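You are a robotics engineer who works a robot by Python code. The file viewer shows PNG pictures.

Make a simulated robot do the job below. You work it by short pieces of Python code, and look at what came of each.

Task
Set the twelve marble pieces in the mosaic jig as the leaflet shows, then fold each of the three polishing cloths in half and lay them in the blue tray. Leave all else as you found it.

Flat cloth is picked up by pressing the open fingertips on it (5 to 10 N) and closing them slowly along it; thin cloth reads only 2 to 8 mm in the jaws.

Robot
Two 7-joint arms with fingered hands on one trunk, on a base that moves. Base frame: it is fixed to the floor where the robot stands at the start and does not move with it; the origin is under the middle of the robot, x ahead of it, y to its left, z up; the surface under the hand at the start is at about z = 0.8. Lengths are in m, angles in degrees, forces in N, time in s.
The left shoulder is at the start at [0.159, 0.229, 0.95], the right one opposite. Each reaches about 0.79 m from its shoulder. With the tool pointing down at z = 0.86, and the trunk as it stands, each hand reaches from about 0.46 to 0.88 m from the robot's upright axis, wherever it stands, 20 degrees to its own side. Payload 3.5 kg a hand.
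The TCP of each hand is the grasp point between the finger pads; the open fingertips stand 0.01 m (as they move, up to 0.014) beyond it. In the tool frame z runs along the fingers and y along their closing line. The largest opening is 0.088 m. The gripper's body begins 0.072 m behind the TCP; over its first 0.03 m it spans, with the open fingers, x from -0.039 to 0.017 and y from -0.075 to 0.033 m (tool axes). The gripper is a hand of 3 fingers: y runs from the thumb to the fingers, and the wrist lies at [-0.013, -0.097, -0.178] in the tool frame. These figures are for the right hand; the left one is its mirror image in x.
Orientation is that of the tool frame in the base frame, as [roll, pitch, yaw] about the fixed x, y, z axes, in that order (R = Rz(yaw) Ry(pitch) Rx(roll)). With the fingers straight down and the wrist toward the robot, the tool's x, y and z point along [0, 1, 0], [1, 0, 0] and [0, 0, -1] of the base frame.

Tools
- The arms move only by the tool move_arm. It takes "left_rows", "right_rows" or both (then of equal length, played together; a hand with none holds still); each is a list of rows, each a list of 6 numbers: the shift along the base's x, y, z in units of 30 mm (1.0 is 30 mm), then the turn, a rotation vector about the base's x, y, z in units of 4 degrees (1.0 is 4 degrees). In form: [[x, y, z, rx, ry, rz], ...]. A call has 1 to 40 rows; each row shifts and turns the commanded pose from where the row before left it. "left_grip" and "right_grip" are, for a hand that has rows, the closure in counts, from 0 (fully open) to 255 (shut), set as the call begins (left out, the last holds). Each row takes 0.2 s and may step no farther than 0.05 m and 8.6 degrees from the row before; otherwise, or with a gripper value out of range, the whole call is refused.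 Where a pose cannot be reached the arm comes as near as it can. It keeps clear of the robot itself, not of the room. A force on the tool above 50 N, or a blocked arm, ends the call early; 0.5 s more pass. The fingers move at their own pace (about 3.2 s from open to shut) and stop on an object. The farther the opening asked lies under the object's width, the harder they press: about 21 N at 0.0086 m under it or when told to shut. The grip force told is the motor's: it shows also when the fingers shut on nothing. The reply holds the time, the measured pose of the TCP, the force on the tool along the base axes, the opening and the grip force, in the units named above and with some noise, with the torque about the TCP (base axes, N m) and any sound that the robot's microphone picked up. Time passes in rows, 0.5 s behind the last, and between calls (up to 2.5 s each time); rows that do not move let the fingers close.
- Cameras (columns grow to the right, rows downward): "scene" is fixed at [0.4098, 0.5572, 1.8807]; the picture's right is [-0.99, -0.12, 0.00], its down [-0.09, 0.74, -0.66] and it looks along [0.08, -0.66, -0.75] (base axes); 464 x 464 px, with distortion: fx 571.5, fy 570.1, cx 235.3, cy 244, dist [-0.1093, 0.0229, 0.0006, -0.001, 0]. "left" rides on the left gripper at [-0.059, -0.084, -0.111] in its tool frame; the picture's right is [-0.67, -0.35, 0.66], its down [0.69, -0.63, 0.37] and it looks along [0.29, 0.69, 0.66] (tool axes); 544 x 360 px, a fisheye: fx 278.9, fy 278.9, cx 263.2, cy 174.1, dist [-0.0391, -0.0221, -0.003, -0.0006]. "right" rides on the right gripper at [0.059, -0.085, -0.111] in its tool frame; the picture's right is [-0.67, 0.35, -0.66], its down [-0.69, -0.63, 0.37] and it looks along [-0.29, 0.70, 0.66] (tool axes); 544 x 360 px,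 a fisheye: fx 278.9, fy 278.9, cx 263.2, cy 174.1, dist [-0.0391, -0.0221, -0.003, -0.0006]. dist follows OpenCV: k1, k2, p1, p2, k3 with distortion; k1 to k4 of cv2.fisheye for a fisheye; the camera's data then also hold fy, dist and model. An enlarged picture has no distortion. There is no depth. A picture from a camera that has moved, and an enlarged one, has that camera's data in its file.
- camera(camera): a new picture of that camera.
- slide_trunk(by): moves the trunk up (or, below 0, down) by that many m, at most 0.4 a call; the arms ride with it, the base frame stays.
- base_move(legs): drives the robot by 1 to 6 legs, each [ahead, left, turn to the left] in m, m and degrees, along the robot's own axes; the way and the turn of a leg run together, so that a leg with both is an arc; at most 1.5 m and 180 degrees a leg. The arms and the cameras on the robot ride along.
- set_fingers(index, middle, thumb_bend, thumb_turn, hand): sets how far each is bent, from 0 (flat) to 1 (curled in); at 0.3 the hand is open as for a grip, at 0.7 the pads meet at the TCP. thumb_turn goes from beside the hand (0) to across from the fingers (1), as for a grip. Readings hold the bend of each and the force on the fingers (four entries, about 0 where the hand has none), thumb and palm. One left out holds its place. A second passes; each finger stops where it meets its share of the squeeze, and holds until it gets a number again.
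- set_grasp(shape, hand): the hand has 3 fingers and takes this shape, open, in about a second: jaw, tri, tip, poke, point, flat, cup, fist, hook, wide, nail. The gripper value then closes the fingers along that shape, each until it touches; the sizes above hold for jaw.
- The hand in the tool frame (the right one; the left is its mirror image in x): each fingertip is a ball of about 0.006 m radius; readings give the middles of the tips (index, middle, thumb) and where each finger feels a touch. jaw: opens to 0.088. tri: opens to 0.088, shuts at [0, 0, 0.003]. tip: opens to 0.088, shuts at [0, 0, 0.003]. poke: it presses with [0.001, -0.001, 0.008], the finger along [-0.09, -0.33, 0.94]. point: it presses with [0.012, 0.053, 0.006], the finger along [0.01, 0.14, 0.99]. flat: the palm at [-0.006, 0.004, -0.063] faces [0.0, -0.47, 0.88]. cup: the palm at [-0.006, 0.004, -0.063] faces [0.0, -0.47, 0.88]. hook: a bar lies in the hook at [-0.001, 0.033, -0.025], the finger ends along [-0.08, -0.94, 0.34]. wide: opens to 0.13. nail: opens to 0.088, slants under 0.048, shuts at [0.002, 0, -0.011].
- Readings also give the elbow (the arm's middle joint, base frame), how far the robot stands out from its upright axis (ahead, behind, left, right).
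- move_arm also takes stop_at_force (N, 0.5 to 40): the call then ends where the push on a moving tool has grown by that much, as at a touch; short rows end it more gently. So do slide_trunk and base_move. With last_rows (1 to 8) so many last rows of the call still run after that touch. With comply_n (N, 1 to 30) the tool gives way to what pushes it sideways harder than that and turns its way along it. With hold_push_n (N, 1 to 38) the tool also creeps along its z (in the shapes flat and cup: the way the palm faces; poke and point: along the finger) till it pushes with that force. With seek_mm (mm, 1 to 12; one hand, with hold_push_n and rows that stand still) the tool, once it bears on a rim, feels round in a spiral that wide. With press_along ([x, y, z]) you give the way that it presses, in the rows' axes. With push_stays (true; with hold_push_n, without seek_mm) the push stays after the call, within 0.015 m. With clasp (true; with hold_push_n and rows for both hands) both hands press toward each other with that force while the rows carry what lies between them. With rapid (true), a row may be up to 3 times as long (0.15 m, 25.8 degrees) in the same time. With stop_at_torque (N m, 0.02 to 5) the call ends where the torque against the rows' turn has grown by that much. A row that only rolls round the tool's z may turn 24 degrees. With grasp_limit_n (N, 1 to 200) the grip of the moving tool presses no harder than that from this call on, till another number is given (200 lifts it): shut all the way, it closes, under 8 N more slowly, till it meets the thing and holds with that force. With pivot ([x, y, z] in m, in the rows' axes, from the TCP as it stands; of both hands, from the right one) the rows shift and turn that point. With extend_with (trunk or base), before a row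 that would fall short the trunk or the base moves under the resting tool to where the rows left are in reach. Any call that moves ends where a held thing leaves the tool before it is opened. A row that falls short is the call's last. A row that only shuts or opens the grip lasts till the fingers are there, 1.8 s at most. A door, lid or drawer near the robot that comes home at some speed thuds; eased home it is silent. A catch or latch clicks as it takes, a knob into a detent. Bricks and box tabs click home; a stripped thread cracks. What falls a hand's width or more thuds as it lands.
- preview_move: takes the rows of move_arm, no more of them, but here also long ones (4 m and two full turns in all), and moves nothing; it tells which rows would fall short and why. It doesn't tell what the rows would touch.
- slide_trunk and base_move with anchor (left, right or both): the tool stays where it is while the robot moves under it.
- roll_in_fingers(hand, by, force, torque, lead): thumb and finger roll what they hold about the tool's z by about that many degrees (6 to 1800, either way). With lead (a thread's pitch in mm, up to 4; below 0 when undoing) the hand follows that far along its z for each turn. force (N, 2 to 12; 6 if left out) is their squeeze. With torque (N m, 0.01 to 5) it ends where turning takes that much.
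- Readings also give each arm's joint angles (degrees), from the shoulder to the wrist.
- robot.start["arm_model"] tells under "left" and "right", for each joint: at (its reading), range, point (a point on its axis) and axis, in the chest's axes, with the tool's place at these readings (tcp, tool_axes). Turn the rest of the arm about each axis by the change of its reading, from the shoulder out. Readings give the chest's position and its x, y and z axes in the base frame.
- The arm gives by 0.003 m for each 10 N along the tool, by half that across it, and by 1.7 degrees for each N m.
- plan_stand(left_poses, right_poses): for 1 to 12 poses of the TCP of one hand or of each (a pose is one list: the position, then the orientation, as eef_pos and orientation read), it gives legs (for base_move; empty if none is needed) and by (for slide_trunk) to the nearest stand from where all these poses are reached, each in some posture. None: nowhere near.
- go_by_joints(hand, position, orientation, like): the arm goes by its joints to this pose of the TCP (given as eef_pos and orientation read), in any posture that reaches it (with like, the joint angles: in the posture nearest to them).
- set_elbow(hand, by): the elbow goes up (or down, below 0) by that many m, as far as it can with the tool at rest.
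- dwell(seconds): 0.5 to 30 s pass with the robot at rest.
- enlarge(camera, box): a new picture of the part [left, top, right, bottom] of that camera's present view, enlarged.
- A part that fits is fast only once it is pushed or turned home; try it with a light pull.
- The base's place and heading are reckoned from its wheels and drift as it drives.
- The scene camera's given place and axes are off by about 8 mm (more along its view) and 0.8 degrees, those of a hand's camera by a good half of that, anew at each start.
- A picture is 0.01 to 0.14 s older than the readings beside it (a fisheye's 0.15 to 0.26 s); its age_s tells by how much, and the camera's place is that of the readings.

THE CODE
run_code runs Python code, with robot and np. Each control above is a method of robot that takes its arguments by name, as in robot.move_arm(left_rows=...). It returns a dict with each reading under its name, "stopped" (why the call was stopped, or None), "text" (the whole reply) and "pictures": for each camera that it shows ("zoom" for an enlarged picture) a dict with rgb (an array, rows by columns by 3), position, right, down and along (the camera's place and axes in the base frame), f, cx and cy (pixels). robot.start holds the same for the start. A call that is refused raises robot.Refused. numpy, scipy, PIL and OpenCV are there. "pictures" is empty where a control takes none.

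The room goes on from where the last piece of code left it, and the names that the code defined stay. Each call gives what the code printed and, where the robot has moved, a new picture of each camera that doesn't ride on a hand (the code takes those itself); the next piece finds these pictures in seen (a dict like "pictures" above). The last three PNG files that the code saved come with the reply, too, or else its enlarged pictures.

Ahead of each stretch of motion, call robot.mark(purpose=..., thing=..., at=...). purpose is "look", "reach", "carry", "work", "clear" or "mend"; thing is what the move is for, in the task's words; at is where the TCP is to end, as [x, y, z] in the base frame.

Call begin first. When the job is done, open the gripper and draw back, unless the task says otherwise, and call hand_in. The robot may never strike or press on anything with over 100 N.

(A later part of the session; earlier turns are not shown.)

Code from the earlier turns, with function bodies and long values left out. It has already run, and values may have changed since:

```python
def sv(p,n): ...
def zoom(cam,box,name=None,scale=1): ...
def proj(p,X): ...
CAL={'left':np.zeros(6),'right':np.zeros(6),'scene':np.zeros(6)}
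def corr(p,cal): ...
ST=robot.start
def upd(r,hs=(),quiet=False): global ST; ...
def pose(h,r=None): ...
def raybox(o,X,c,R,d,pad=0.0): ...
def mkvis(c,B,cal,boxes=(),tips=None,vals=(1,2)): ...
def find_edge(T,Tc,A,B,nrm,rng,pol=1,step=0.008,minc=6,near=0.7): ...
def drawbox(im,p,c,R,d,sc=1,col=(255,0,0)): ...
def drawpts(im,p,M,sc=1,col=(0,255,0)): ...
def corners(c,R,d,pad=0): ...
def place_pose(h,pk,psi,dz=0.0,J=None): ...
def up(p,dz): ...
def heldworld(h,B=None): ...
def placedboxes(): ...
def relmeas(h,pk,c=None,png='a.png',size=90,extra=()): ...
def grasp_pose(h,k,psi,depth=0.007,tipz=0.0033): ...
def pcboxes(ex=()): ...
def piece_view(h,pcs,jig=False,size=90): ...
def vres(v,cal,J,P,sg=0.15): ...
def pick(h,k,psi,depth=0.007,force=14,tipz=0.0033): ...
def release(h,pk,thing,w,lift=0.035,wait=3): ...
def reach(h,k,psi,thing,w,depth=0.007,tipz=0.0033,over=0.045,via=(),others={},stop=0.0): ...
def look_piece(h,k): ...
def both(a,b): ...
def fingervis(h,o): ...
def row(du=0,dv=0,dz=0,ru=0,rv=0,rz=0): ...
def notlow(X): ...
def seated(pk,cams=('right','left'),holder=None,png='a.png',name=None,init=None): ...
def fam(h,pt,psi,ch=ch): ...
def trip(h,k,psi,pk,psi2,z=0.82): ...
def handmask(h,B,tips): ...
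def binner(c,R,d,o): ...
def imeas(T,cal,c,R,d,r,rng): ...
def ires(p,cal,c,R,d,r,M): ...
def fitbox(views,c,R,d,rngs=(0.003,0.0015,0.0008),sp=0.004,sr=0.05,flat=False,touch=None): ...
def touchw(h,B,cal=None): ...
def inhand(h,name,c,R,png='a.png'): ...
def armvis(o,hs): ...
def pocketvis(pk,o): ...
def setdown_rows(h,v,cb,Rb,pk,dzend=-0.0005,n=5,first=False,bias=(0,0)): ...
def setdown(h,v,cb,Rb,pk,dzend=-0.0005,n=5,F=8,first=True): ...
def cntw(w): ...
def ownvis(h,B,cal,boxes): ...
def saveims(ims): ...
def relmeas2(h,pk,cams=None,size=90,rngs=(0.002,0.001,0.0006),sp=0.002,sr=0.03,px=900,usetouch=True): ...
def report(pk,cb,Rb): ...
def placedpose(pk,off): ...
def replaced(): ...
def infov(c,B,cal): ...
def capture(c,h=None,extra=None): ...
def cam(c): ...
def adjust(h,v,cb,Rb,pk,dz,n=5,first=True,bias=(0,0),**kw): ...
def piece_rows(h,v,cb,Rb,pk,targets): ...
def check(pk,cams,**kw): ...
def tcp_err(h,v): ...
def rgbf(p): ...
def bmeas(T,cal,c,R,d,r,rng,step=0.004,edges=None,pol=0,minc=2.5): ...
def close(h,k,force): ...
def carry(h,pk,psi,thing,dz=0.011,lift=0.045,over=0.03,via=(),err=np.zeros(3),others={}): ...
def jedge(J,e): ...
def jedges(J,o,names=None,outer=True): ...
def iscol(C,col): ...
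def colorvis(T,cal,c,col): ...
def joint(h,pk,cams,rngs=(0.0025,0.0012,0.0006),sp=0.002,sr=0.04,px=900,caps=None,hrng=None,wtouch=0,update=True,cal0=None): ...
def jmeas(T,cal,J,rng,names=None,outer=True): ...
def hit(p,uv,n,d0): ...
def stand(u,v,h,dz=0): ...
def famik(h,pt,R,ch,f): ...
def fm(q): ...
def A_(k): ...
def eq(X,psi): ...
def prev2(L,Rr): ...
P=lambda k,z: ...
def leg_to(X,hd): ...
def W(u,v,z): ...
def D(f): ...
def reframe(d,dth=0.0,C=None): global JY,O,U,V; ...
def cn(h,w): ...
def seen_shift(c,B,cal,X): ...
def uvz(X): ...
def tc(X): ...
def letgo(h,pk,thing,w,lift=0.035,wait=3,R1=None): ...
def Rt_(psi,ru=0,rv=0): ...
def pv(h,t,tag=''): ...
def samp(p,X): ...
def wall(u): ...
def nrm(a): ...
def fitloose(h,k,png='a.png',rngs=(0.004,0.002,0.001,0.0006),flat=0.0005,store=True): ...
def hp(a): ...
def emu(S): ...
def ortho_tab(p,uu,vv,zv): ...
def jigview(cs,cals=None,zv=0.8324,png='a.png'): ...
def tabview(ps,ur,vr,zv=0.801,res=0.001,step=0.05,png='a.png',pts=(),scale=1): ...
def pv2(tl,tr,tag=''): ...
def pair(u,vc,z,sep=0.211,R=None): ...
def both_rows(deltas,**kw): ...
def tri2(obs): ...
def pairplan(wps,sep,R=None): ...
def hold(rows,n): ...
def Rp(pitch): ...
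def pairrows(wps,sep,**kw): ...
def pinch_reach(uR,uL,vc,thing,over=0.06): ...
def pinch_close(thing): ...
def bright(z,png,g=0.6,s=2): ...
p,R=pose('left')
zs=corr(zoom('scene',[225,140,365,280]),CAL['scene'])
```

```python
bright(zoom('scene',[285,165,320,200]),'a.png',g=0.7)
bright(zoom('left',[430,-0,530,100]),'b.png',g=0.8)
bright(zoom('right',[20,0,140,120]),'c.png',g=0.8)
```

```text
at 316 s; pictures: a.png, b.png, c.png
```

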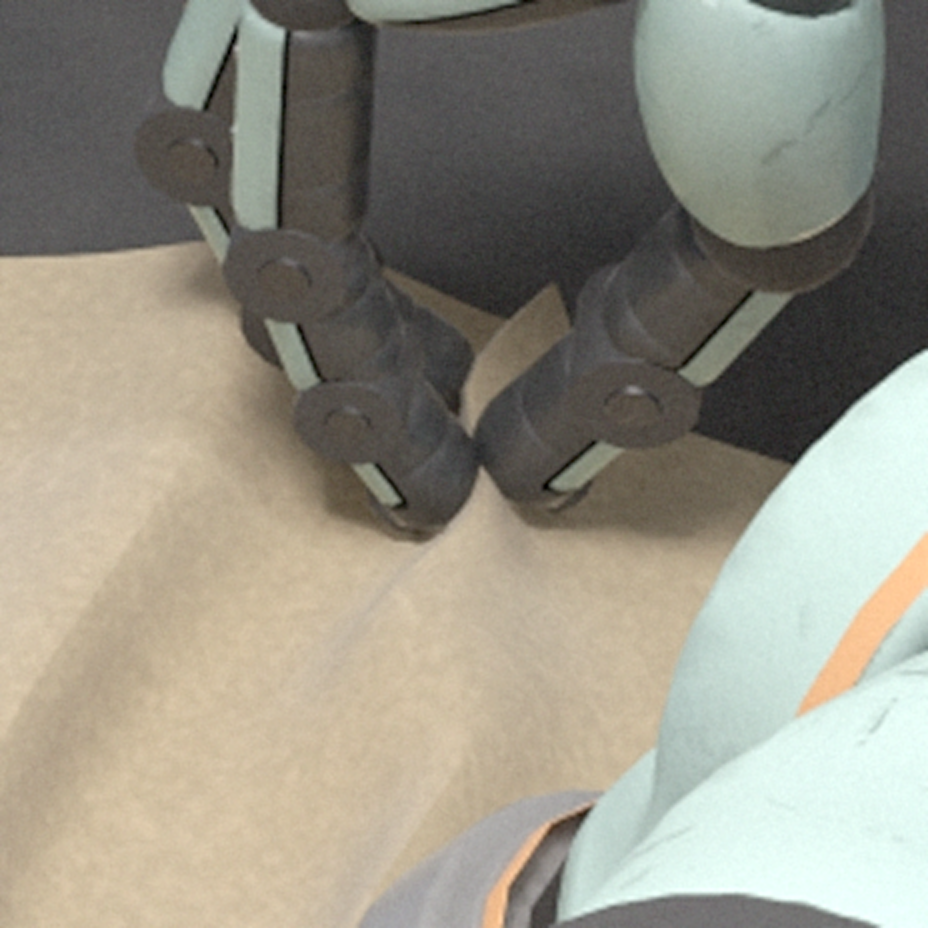

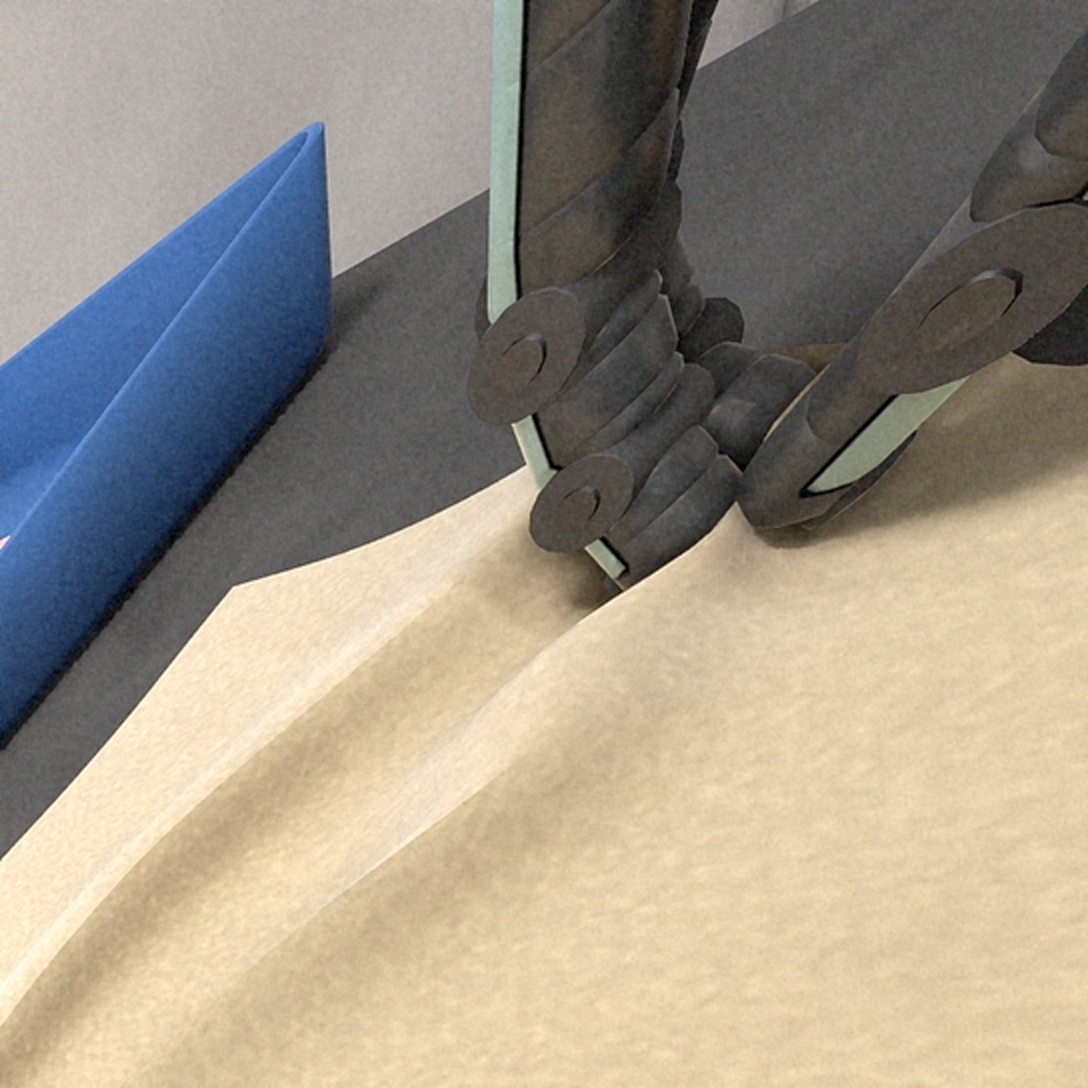

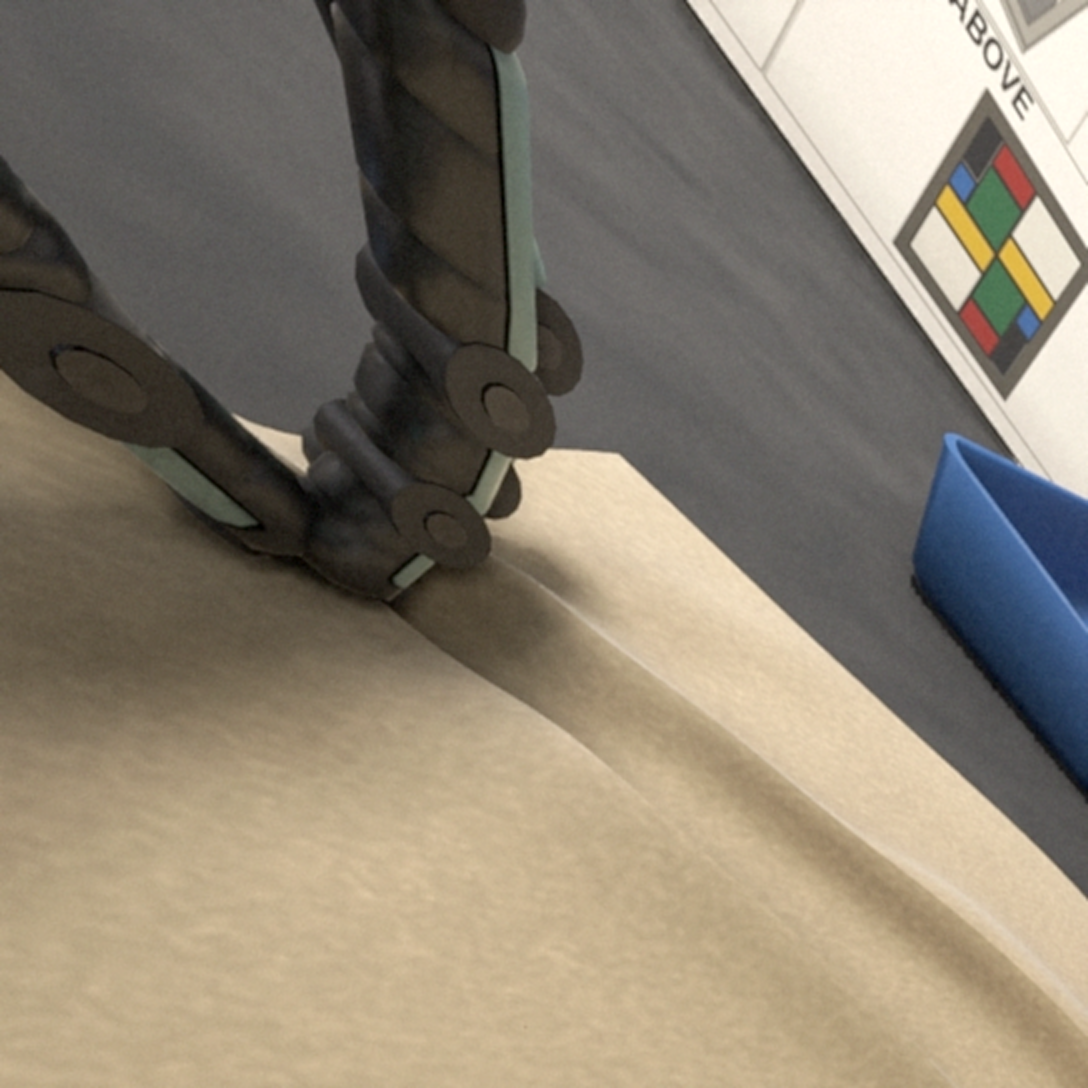

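```python
robot.mark(purpose='mend',thing='tan polishing cloth: raise the ridge with the right hand',at=up(pose('right')[0],0.05).tolist())
rowsR=[row(dz=d) for d in (2,4,7,9,10,10,8)]+[[0]*6]*2
rowsL=[row(dz=d) for d in (2,4,6,7,6,4,2)]+[[0]*6]*2
r=upd(robot.move_arm(left_rows=rowsL,right_rows=rowsR),['left','right'])
sv(cam('left'),'a.png'); sv(cam('right'),'b.png'); zoom('scene',[225,140,365,280],'c.png',2)
```

```text
t 317.7 stopped None chest [0.0245, -0.4454, 0.9356] [-0.041, 0.414]
  left [0.4057, -0.4366, 0.8395] [-179.8, 0.2, 77.5] F [0.0, 1.8, -1.3] w 0.0042 gf 15.0 ff [0.0, 0.0, 0.1, 0.1, 0.0, 0.1] 
    q [128.8, 66.4, -77.0, 139.4, 110.3, -109.4, 138.0] tips [[-0.0013, 0.0019, 0.0027], [0.0098, 0.0107, 0.002], [0.004, -0.0011, 0.0001]]
  right [0.3679, -0.6363, 0.8615] [179.9, 0.0, 77.1] F [1.9, -0.7, -2.1] w 0.0097 gf 14.9 ff [0.1, 0.1, 0.1, 0.0, 0.1, 0.0] 
    q [123.7, 70.6, -67.6, 138.8, 115.8, -115.2, 134.7] tips [[0.0049, 0.0065, 0.0032], [-0.009, 0.0101, 0.0015], [0.0003, -0.003, -0.0005]]
   left_mean force : [0.54, 1.51, -1.91]
   right_mean force : [1.74, -0.68, -1.78]
   left joints allow a turn about the tool's z of : [130.0, -50.0]
   right joints allow a turn about the tool's z of : [50.0, -130.0]
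at 318 s; pictures: scene, a.png, b.png, c.png
```

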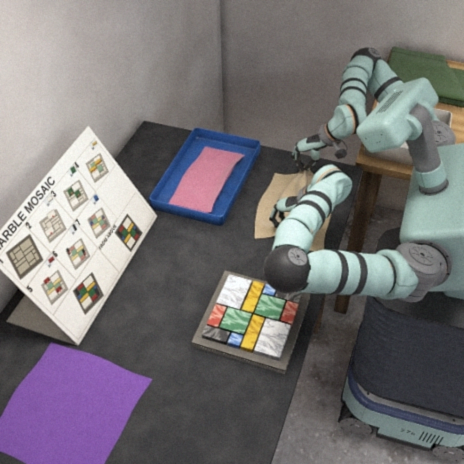

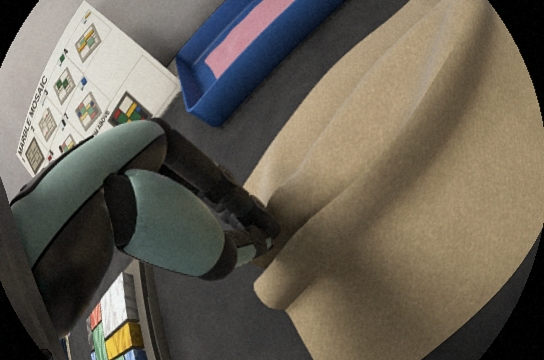

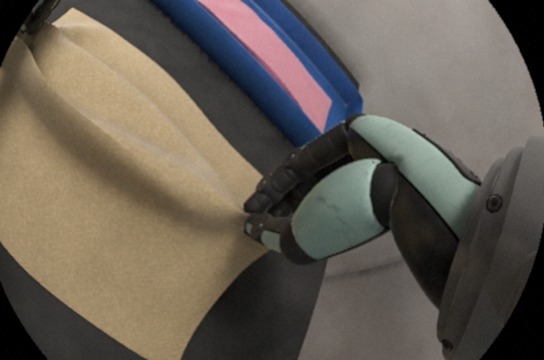

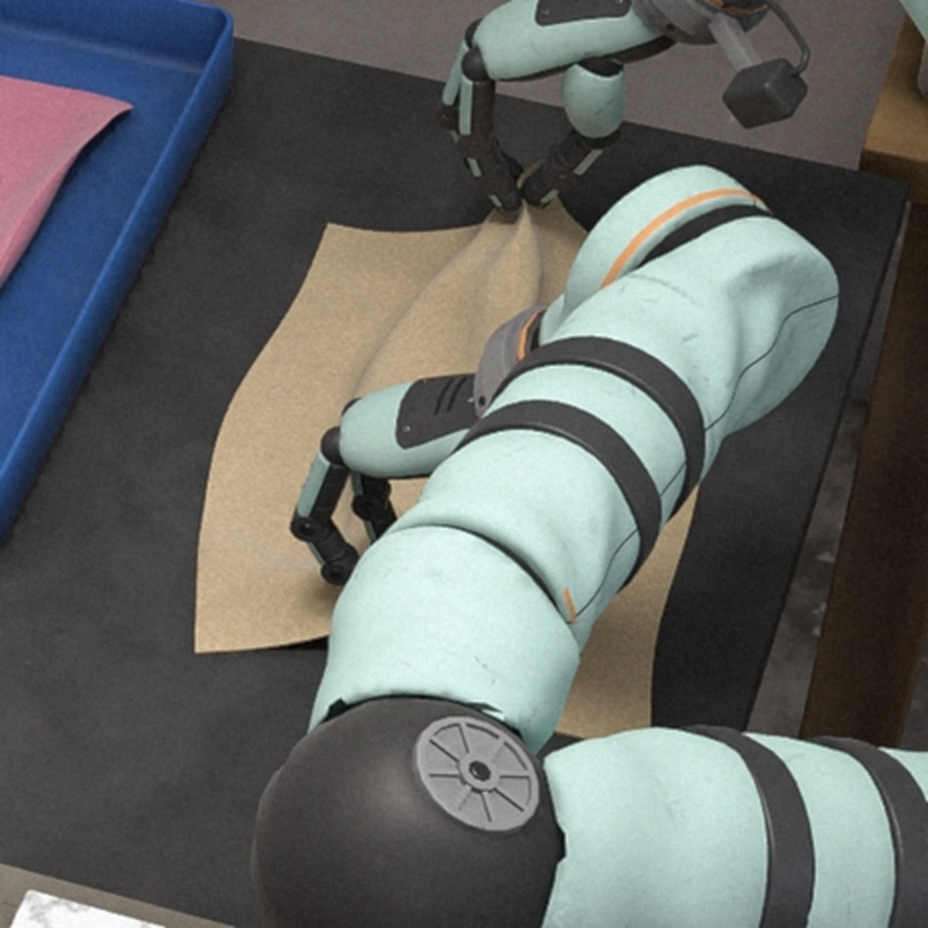

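```python
bright(zoom('left',[200,160,360,320]),'a.png',g=0.7)
bright(zoom('right',[0,0,120,120]),'c.png',g=0.8)
zs=corr(zoom('scene',[225,140,365,280]),CAL['scene'])
tabview([corr(cam('left'),CAL['left']),zs],(0.34,0.68),(-0.62,-0.25),zv=0.802,png='b.png',scale=1.8,pts=[tc(pose(h)[0])[:2] for h in ('left','right')])
```

```text
at 318 s; pictures: a.png, c.png, b.png
```

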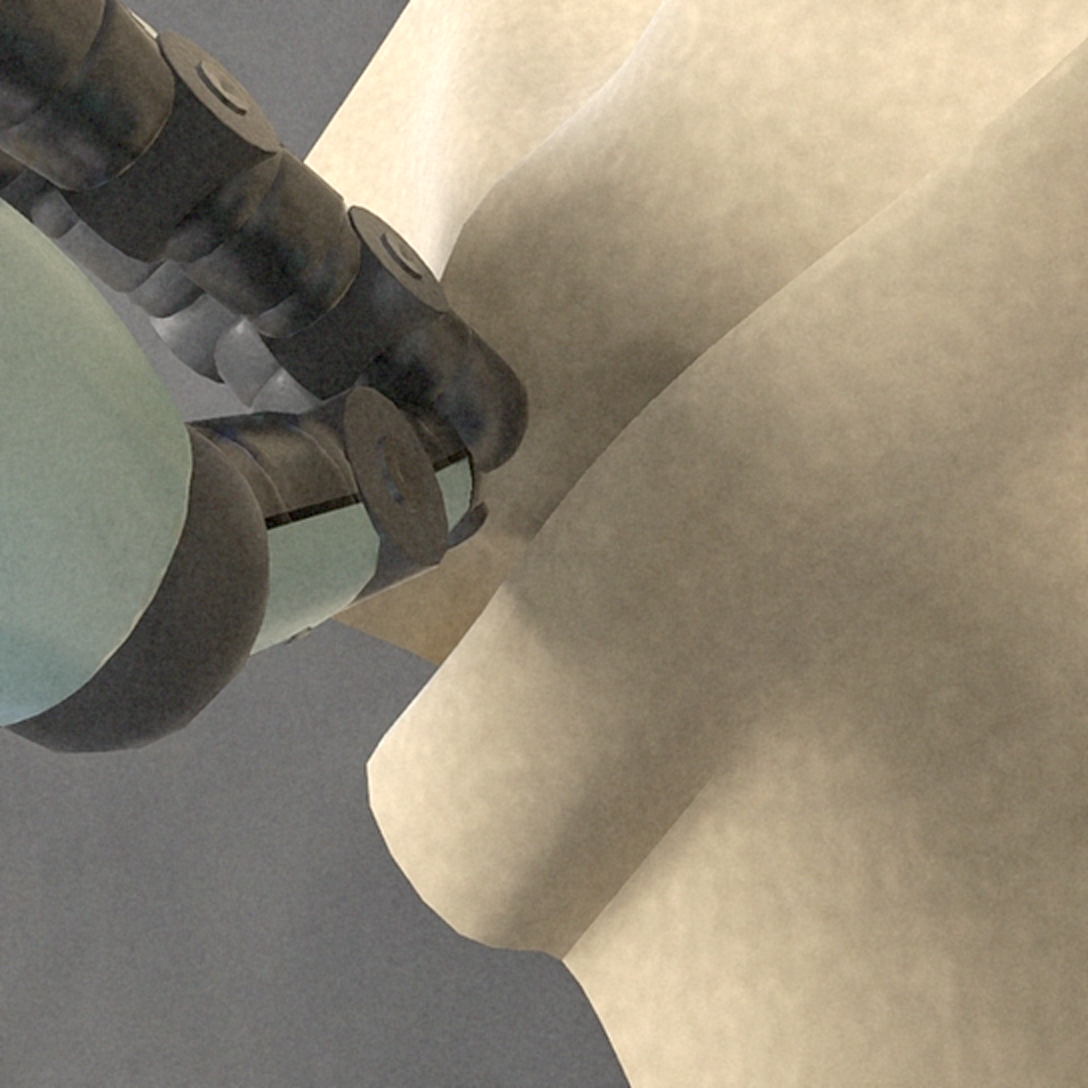

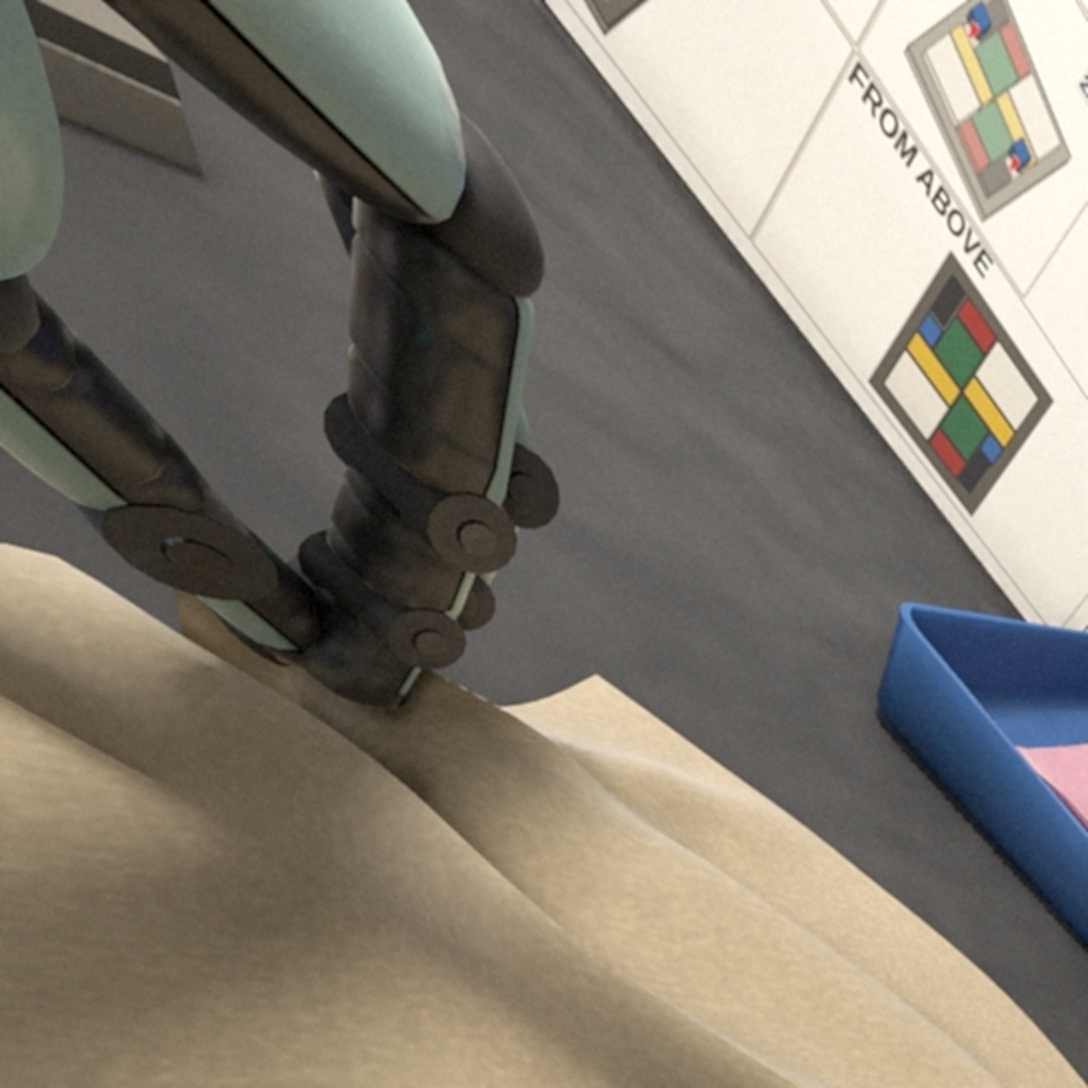

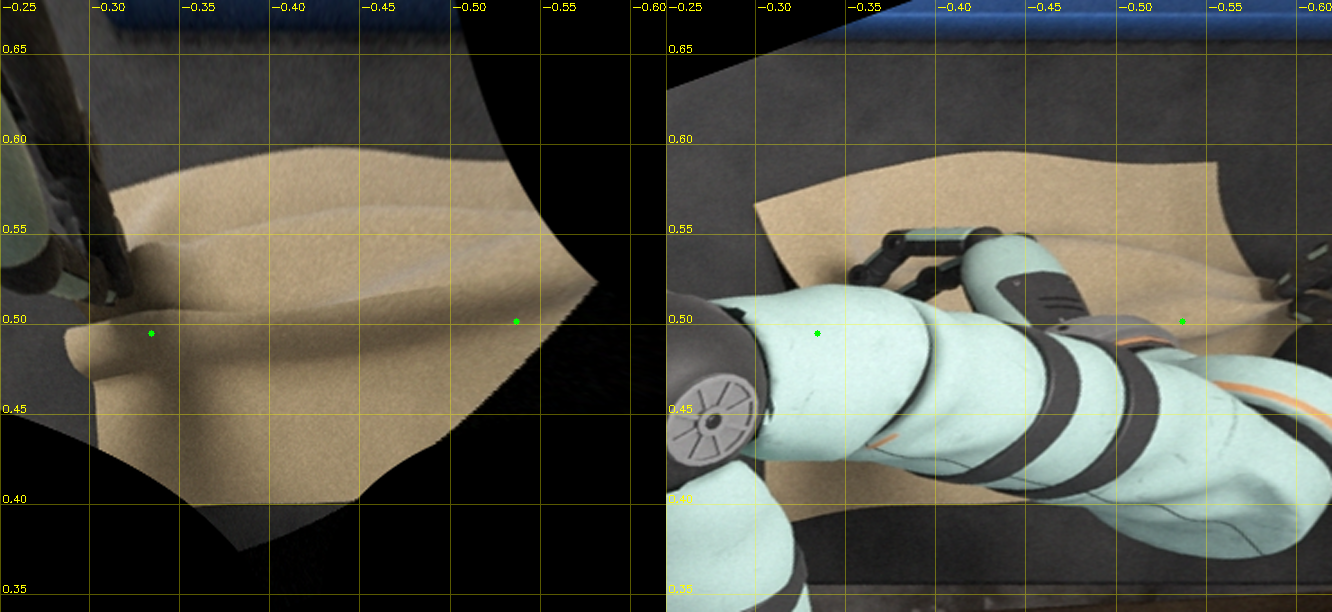

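```python
robot.mark(purpose='mend',thing='tan polishing cloth: let go of the wrong wrinkle',at=up(pose('left')[0],0.008).tolist())
r=upd(robot.move_arm(left_rows=[row(-2,0,0)]*2+[[0]*6]*2+[row(0,0,3)]*3+[[0]*6]*3,left_grip=cn('left',0.06)),['left','right'])
bright(zoom('left',[180,120,420,360]),'a.png',g=0.7)
bright(zoom('right',[0,0,150,150]),'c.png',g=0.8)
zs=corr(zoom('scene',[225,140,365,280]),CAL['scene'])
tabview([corr(cam('left'),CAL['left']),zs],(0.34,0.68),(-0.62,-0.25),zv=0.802,png='b.png',scale=1.8,pts=[tc(pose(h)[0])[:2] for h in ('left','right')])
print(tc(cam('left')['position']))
```

```text
t 319.9 stopped None chest [0.0244, -0.4454, 0.9357] [-0.041, 0.414]
  left [0.4013, -0.4358, 0.848] [-179.8, 0.2, 77.5] F [1.7, 1.1, -2.0] w 0.0608 gf 0.1 ff [0.1, 0.0, 0.0, 0.0, 0.0, 0.1] 
    q [130.5, 66.7, -76.7, 139.6, 112.4, -109.7, 138.2] tips [[-0.0053, 0.036, 0.0026], [0.0095, 0.0364, 0.0039], [0.0001, -0.0367, 0.0031]]
  right [0.3679, -0.6362, 0.8613] [179.9, 0.0, 77.2] F [1.9, -0.6, -2.2] w 0.0097 gf 14.9 ff [0.0, 0.0, 0.0, 0.1, 0.0, 0.0] 
    q [123.6, 70.6, -67.6, 138.8, 115.7, -115.2, 134.7] tips [[0.0049, 0.0065, 0.0032], [-0.009, 0.0101, 0.0015], [0.0003, -0.003, -0.0005]]
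   left_mean force : [1.51, 1.13, -1.95]
   right_mean force : [1.97, -0.68, -2.22]
   left joints allow a turn about the tool's z of : [130.0, -50.0]
[ 0.4060454 -0.392743   0.9598   ]
at 320 s; pictures: scene, a.png, c.png, b.png
```

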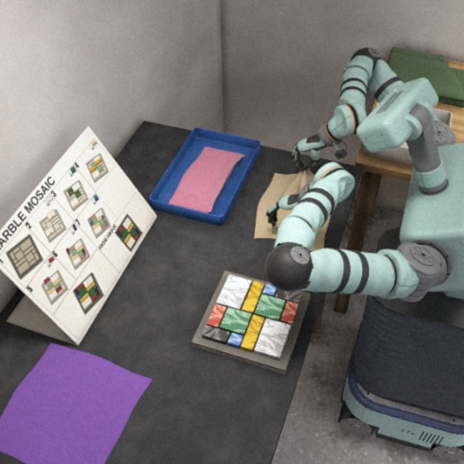

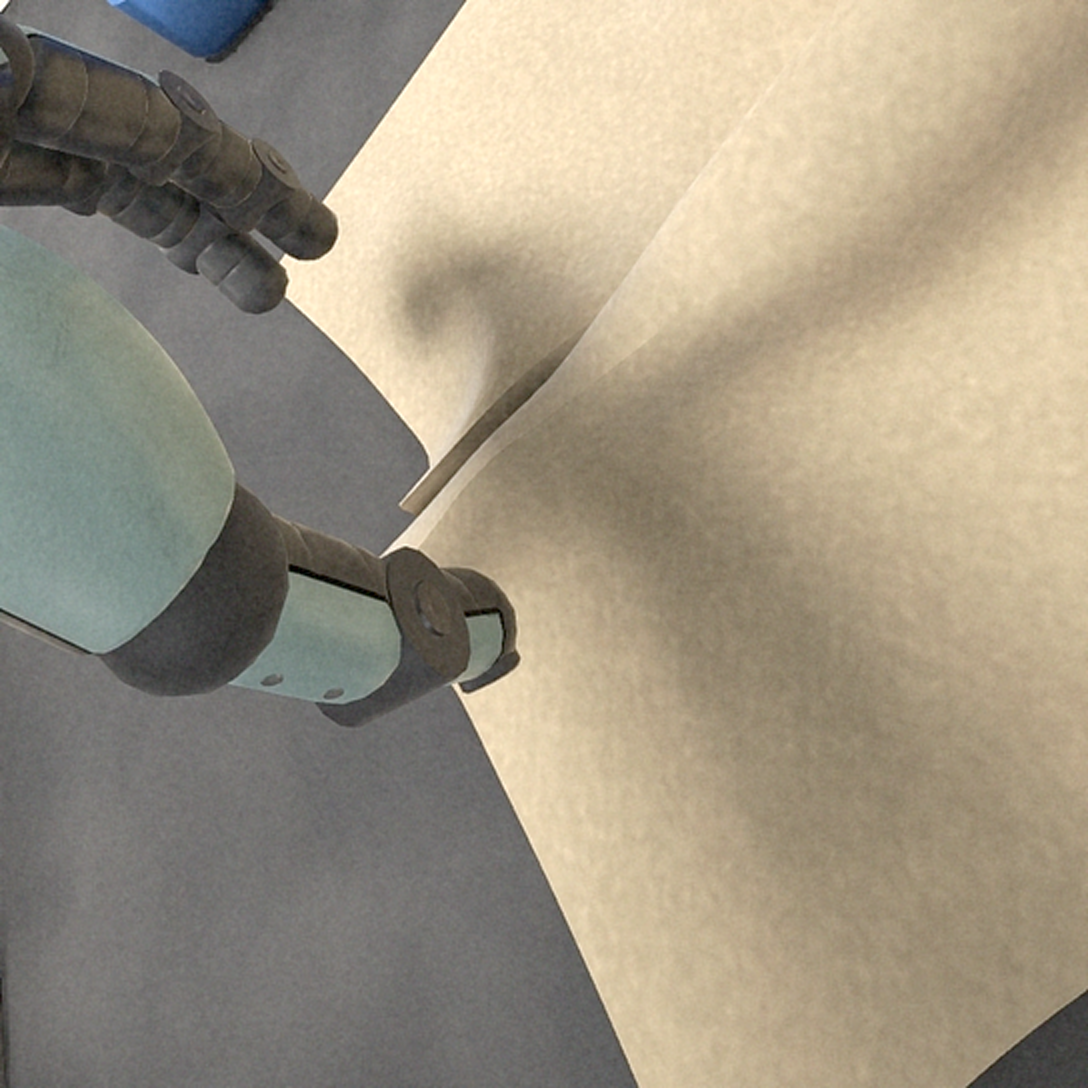

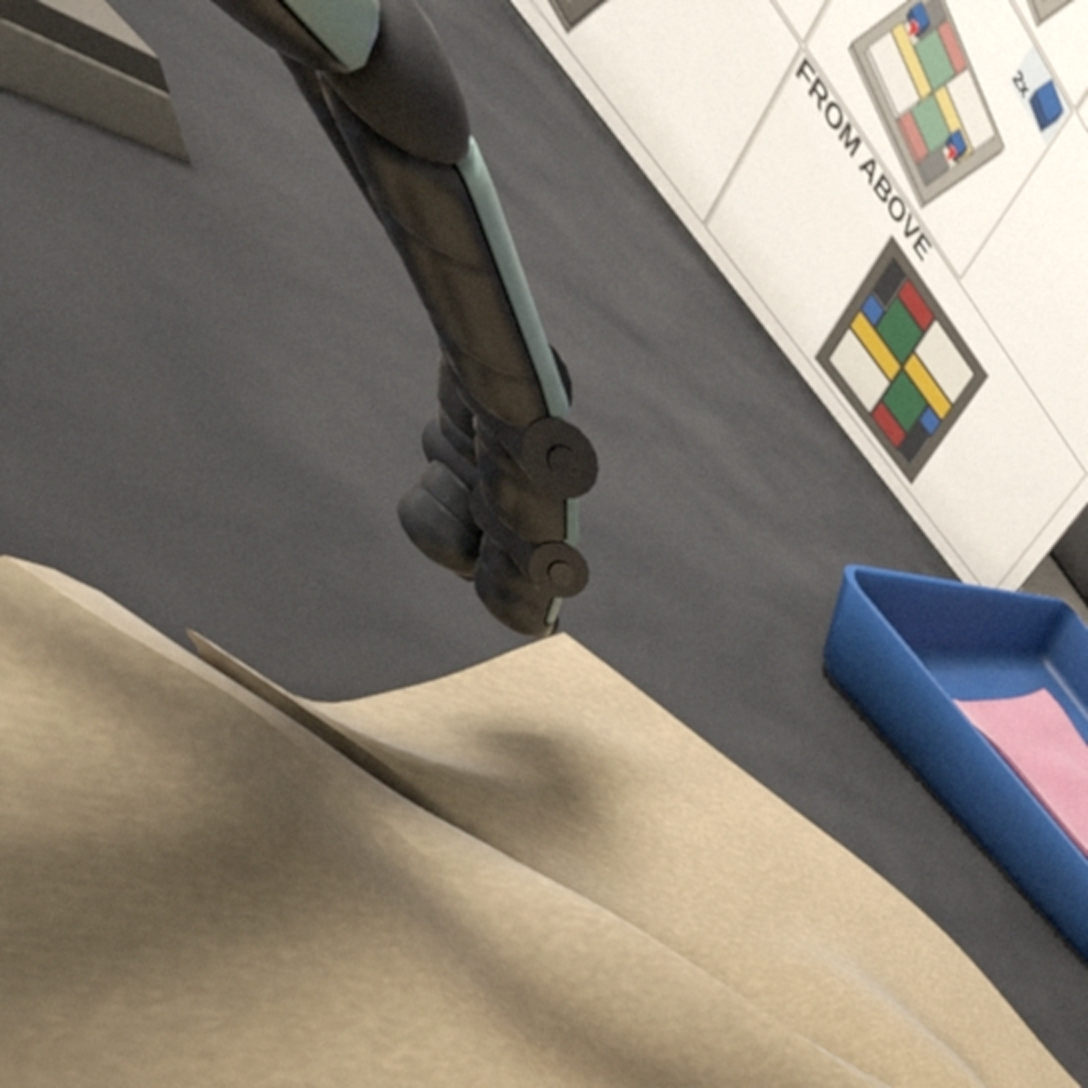

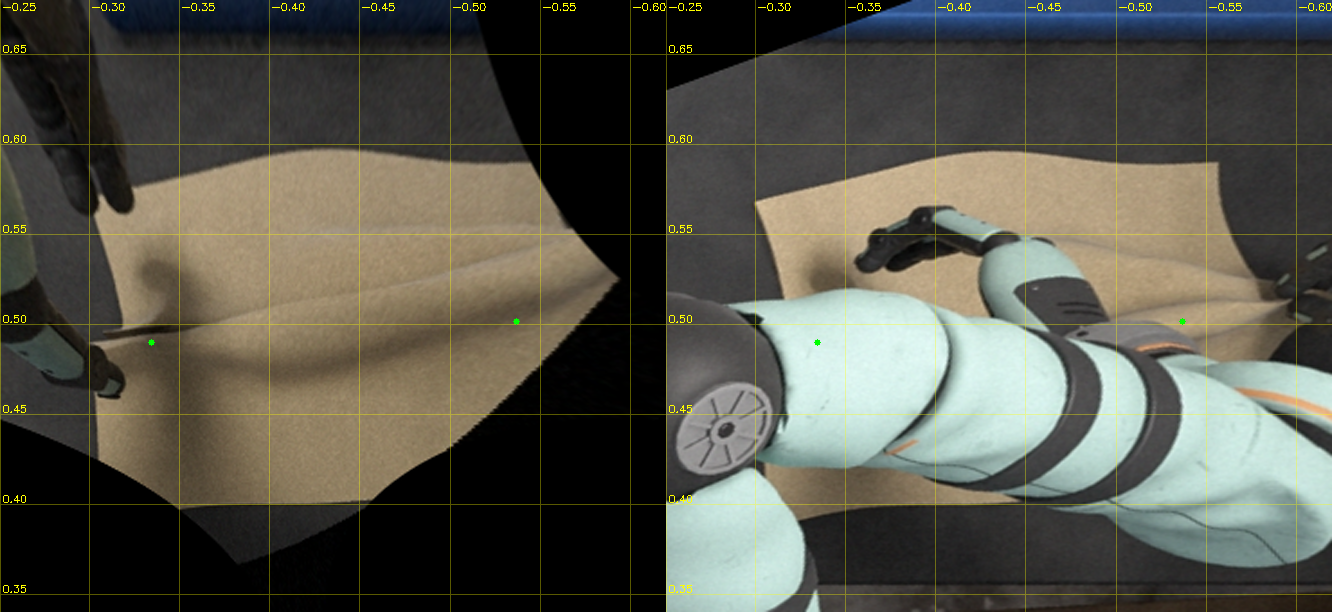

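```python
print(tc(pose('left')[0]),tc(pose('right')[0]), ST['left_shape'],ST['right_shape'])
print({k:v for k,v in ST.items() if k not in('pictures','text')})
L=cam('left'); Rr=cam('right'); S=cam('scene')
bright(L,'l.png',0.7,2); bright(Rr,'r.png',0.7,2)
uv=proj(corr(S,CAL['scene']),W(0.5,-0.43,0.81)); print(uv)
z=zoom('scene',[int(uv[0]-65),int(uv[1]-65),int(uv[0]+65),int(uv[1]+65)],'s.png',2)
```

```text
[ 0.48997442 -0.33416326  0.84814614] [ 0.50158508 -0.53685702  0.8610955 ] jaw wide
{'stopped': None, 't': 319.9, 'left_eef_pos': [0.4013, -0.4358, 0.848], 'left_orientation': [-179.8, 0.2, 77.5], 'left_force': [1.7, 1.1, -2.0], 'left_mean force': [1.51, 1.13, -1.95], 'left_ft_torque': [-0.19, 0.27, -0.27], 'left_grip_width': 0.0608, 'left_gripper_force': 0.1, 'left_shape': 'jaw', 'left_bend': [0.43, 0.43, 0.42, 0.99], 'left_finger forces': [0.1, 0.0, 0.0, 0.0, 0.0, 0.1], 'left_fingertips': [[-0.0053, 0.036, 0.0026], [0.0095, 0.0364, 0.0039], [0.0001, -0.0367, 0.0031]], 'left_joint angles': [130.5, 66.7, -76.7, 139.6, 112.4, -109.7, 138.2], 'left_elbow': [0.391, -0.128, 1.054], 'right_eef_pos': [0.3679, -0.6362, 0.8613], 'right_orientation': [179.9, 0.0, 77.2], 'right_force': [1.9, -0.6, -2.2], 'right_mean force': [1.97, -0.68, -2.22], 'right_ft_torque': [-0.06, -0.02, -0.05], 'right_grip_width': 0.0097, 'right_gripper_force': 14.9, 'right_shape': 'wide', 'right_bend': [0.7, 0.68, 0.68, 1.0], 'right_finger forces': [0.0, 0.0, 0.0, 0.1, 0.0, 0.0], 'right_fingertips': [[0.0049, 0.0065, 0.0032], [-0.009, 0.0101, 0.0015], [0.0003, -0.003, -0.0005]], 'right_joint angles': [123.6, 70.6, -67.6, 138.8, 115.7, -115.2, 134.7], 'right_elbow': [0.212, -0.908, 1.034], "left joints allow a turn about the tool's z of": [130.0, -50.0], 'trunk travel left (down, up)': [-0.041, 0.414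], 'robot x, y, heading': [-0.0782, -0.4206, -12.5], 'stands out': [0.53, 0.25, 0.45, 0.47], 'chest position': [0.0244, -0.4454, 0.9357], 'chest axes': [[0.8786, -0.193, -0.4368], [0.2146, 0.9767, 0.0001], [0.4266, -0.0938, 0.8996]]}
[293.78884484 207.57721921]
at 320 s; pictures: l.png, r.png, s.png
```

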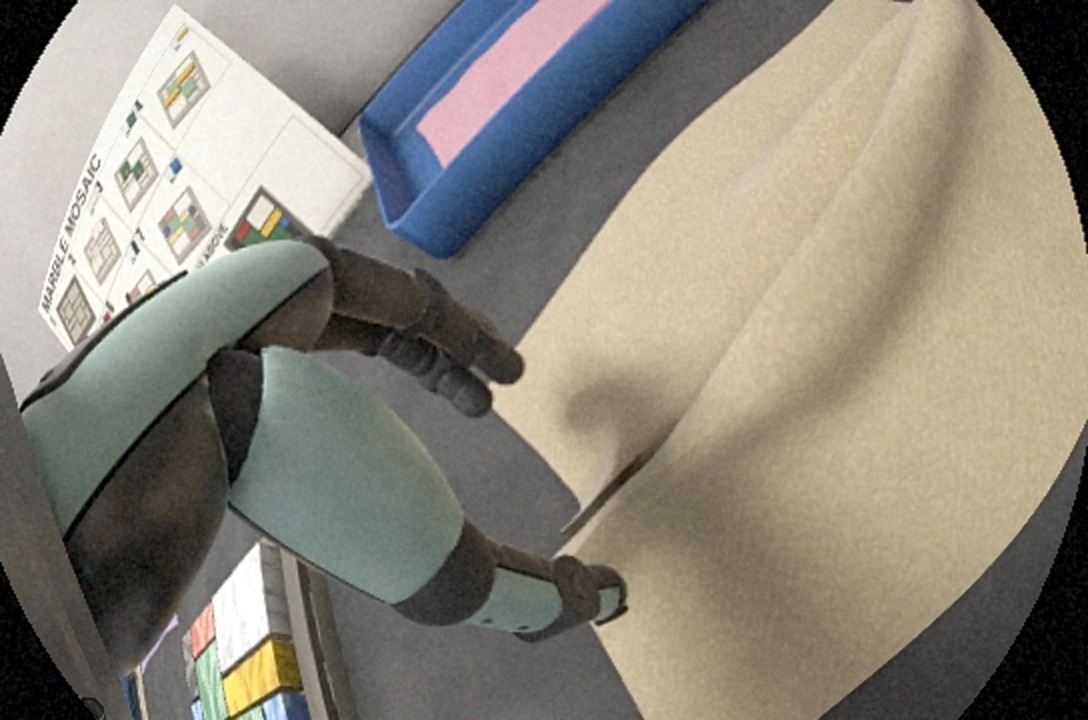

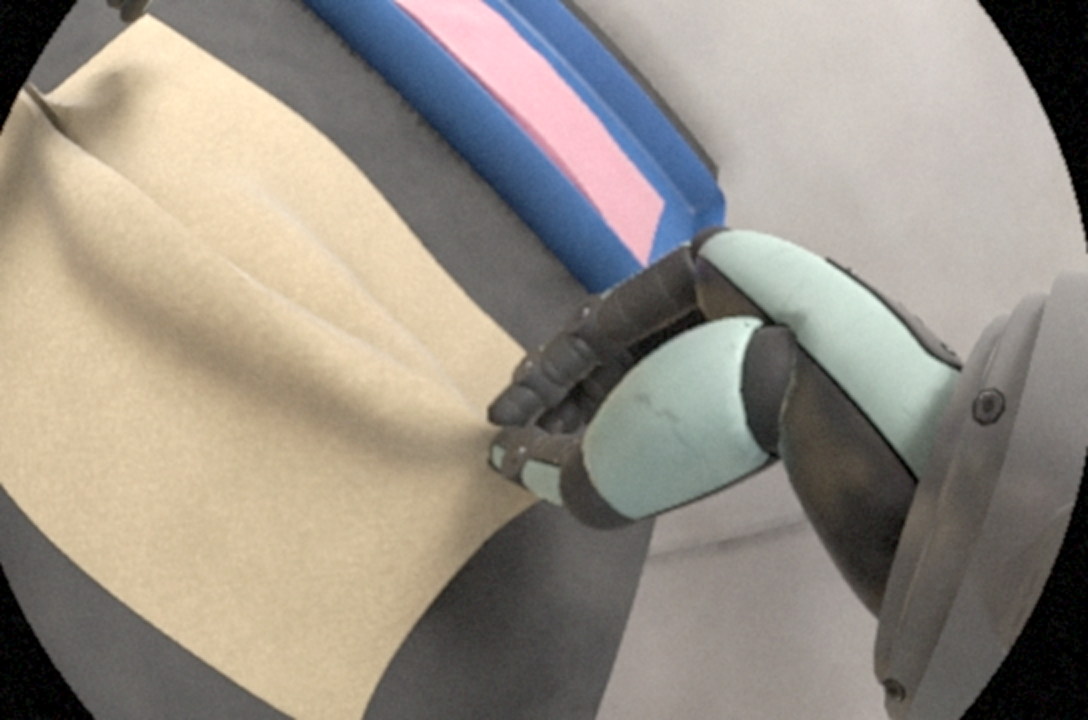

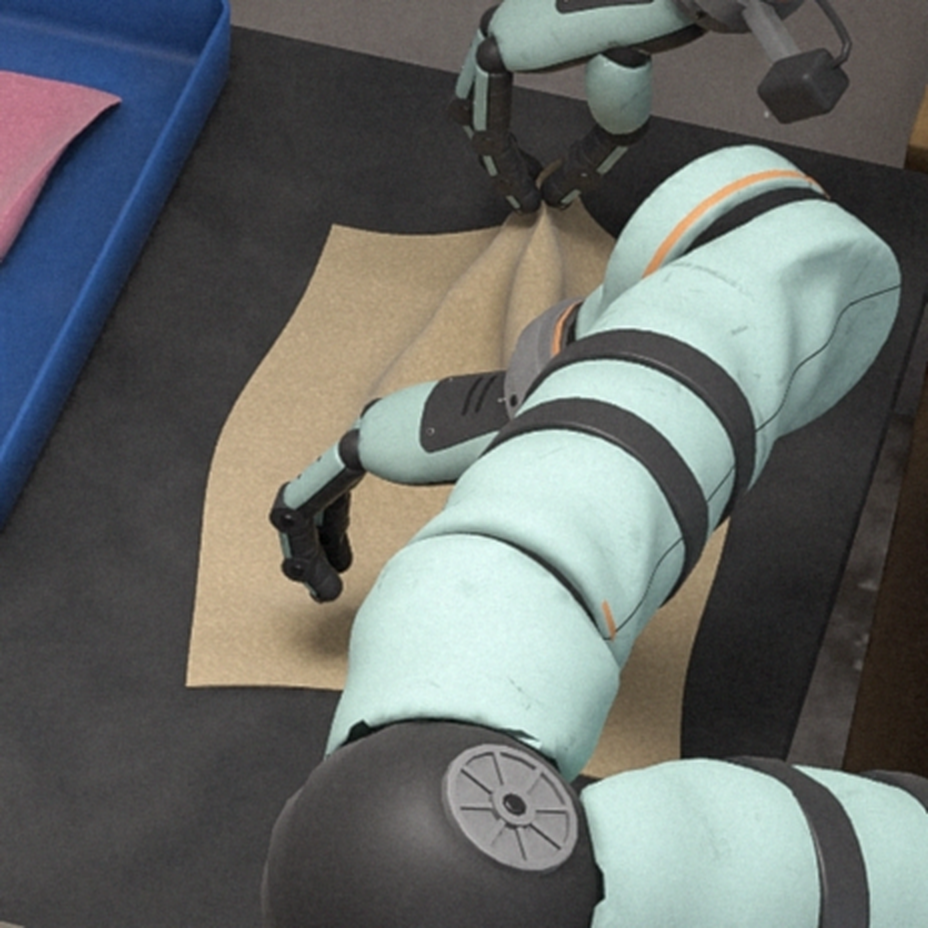

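```python
zl=zoom('left',[230,150,410,330]); bright(zl,'zl.png',0.9,1.6)
zr=zoom('right',[0,0,120,120]); bright(zr,'zr.png',0.9,1.6)
Lc=corr(L,CAL['left']); Rc_=corr(Rr,CAL['right'])
tabview([Lc,Rc_],(0.36,0.64),(-0.58,-0.27),0.802,png='t.png',scale=2)
print(zl['rgb'].shape,zr['rgb'].shape, tc(Lc['position']),tc(Rc_['position']))
```

```text
(544, 544, 3) (544, 544, 3) [ 0.41321005 -0.390461    0.95041122] [ 0.41423371 -0.47668218  0.96934253]
at 320 s; pictures: zl.png, zr.png, t.png
```

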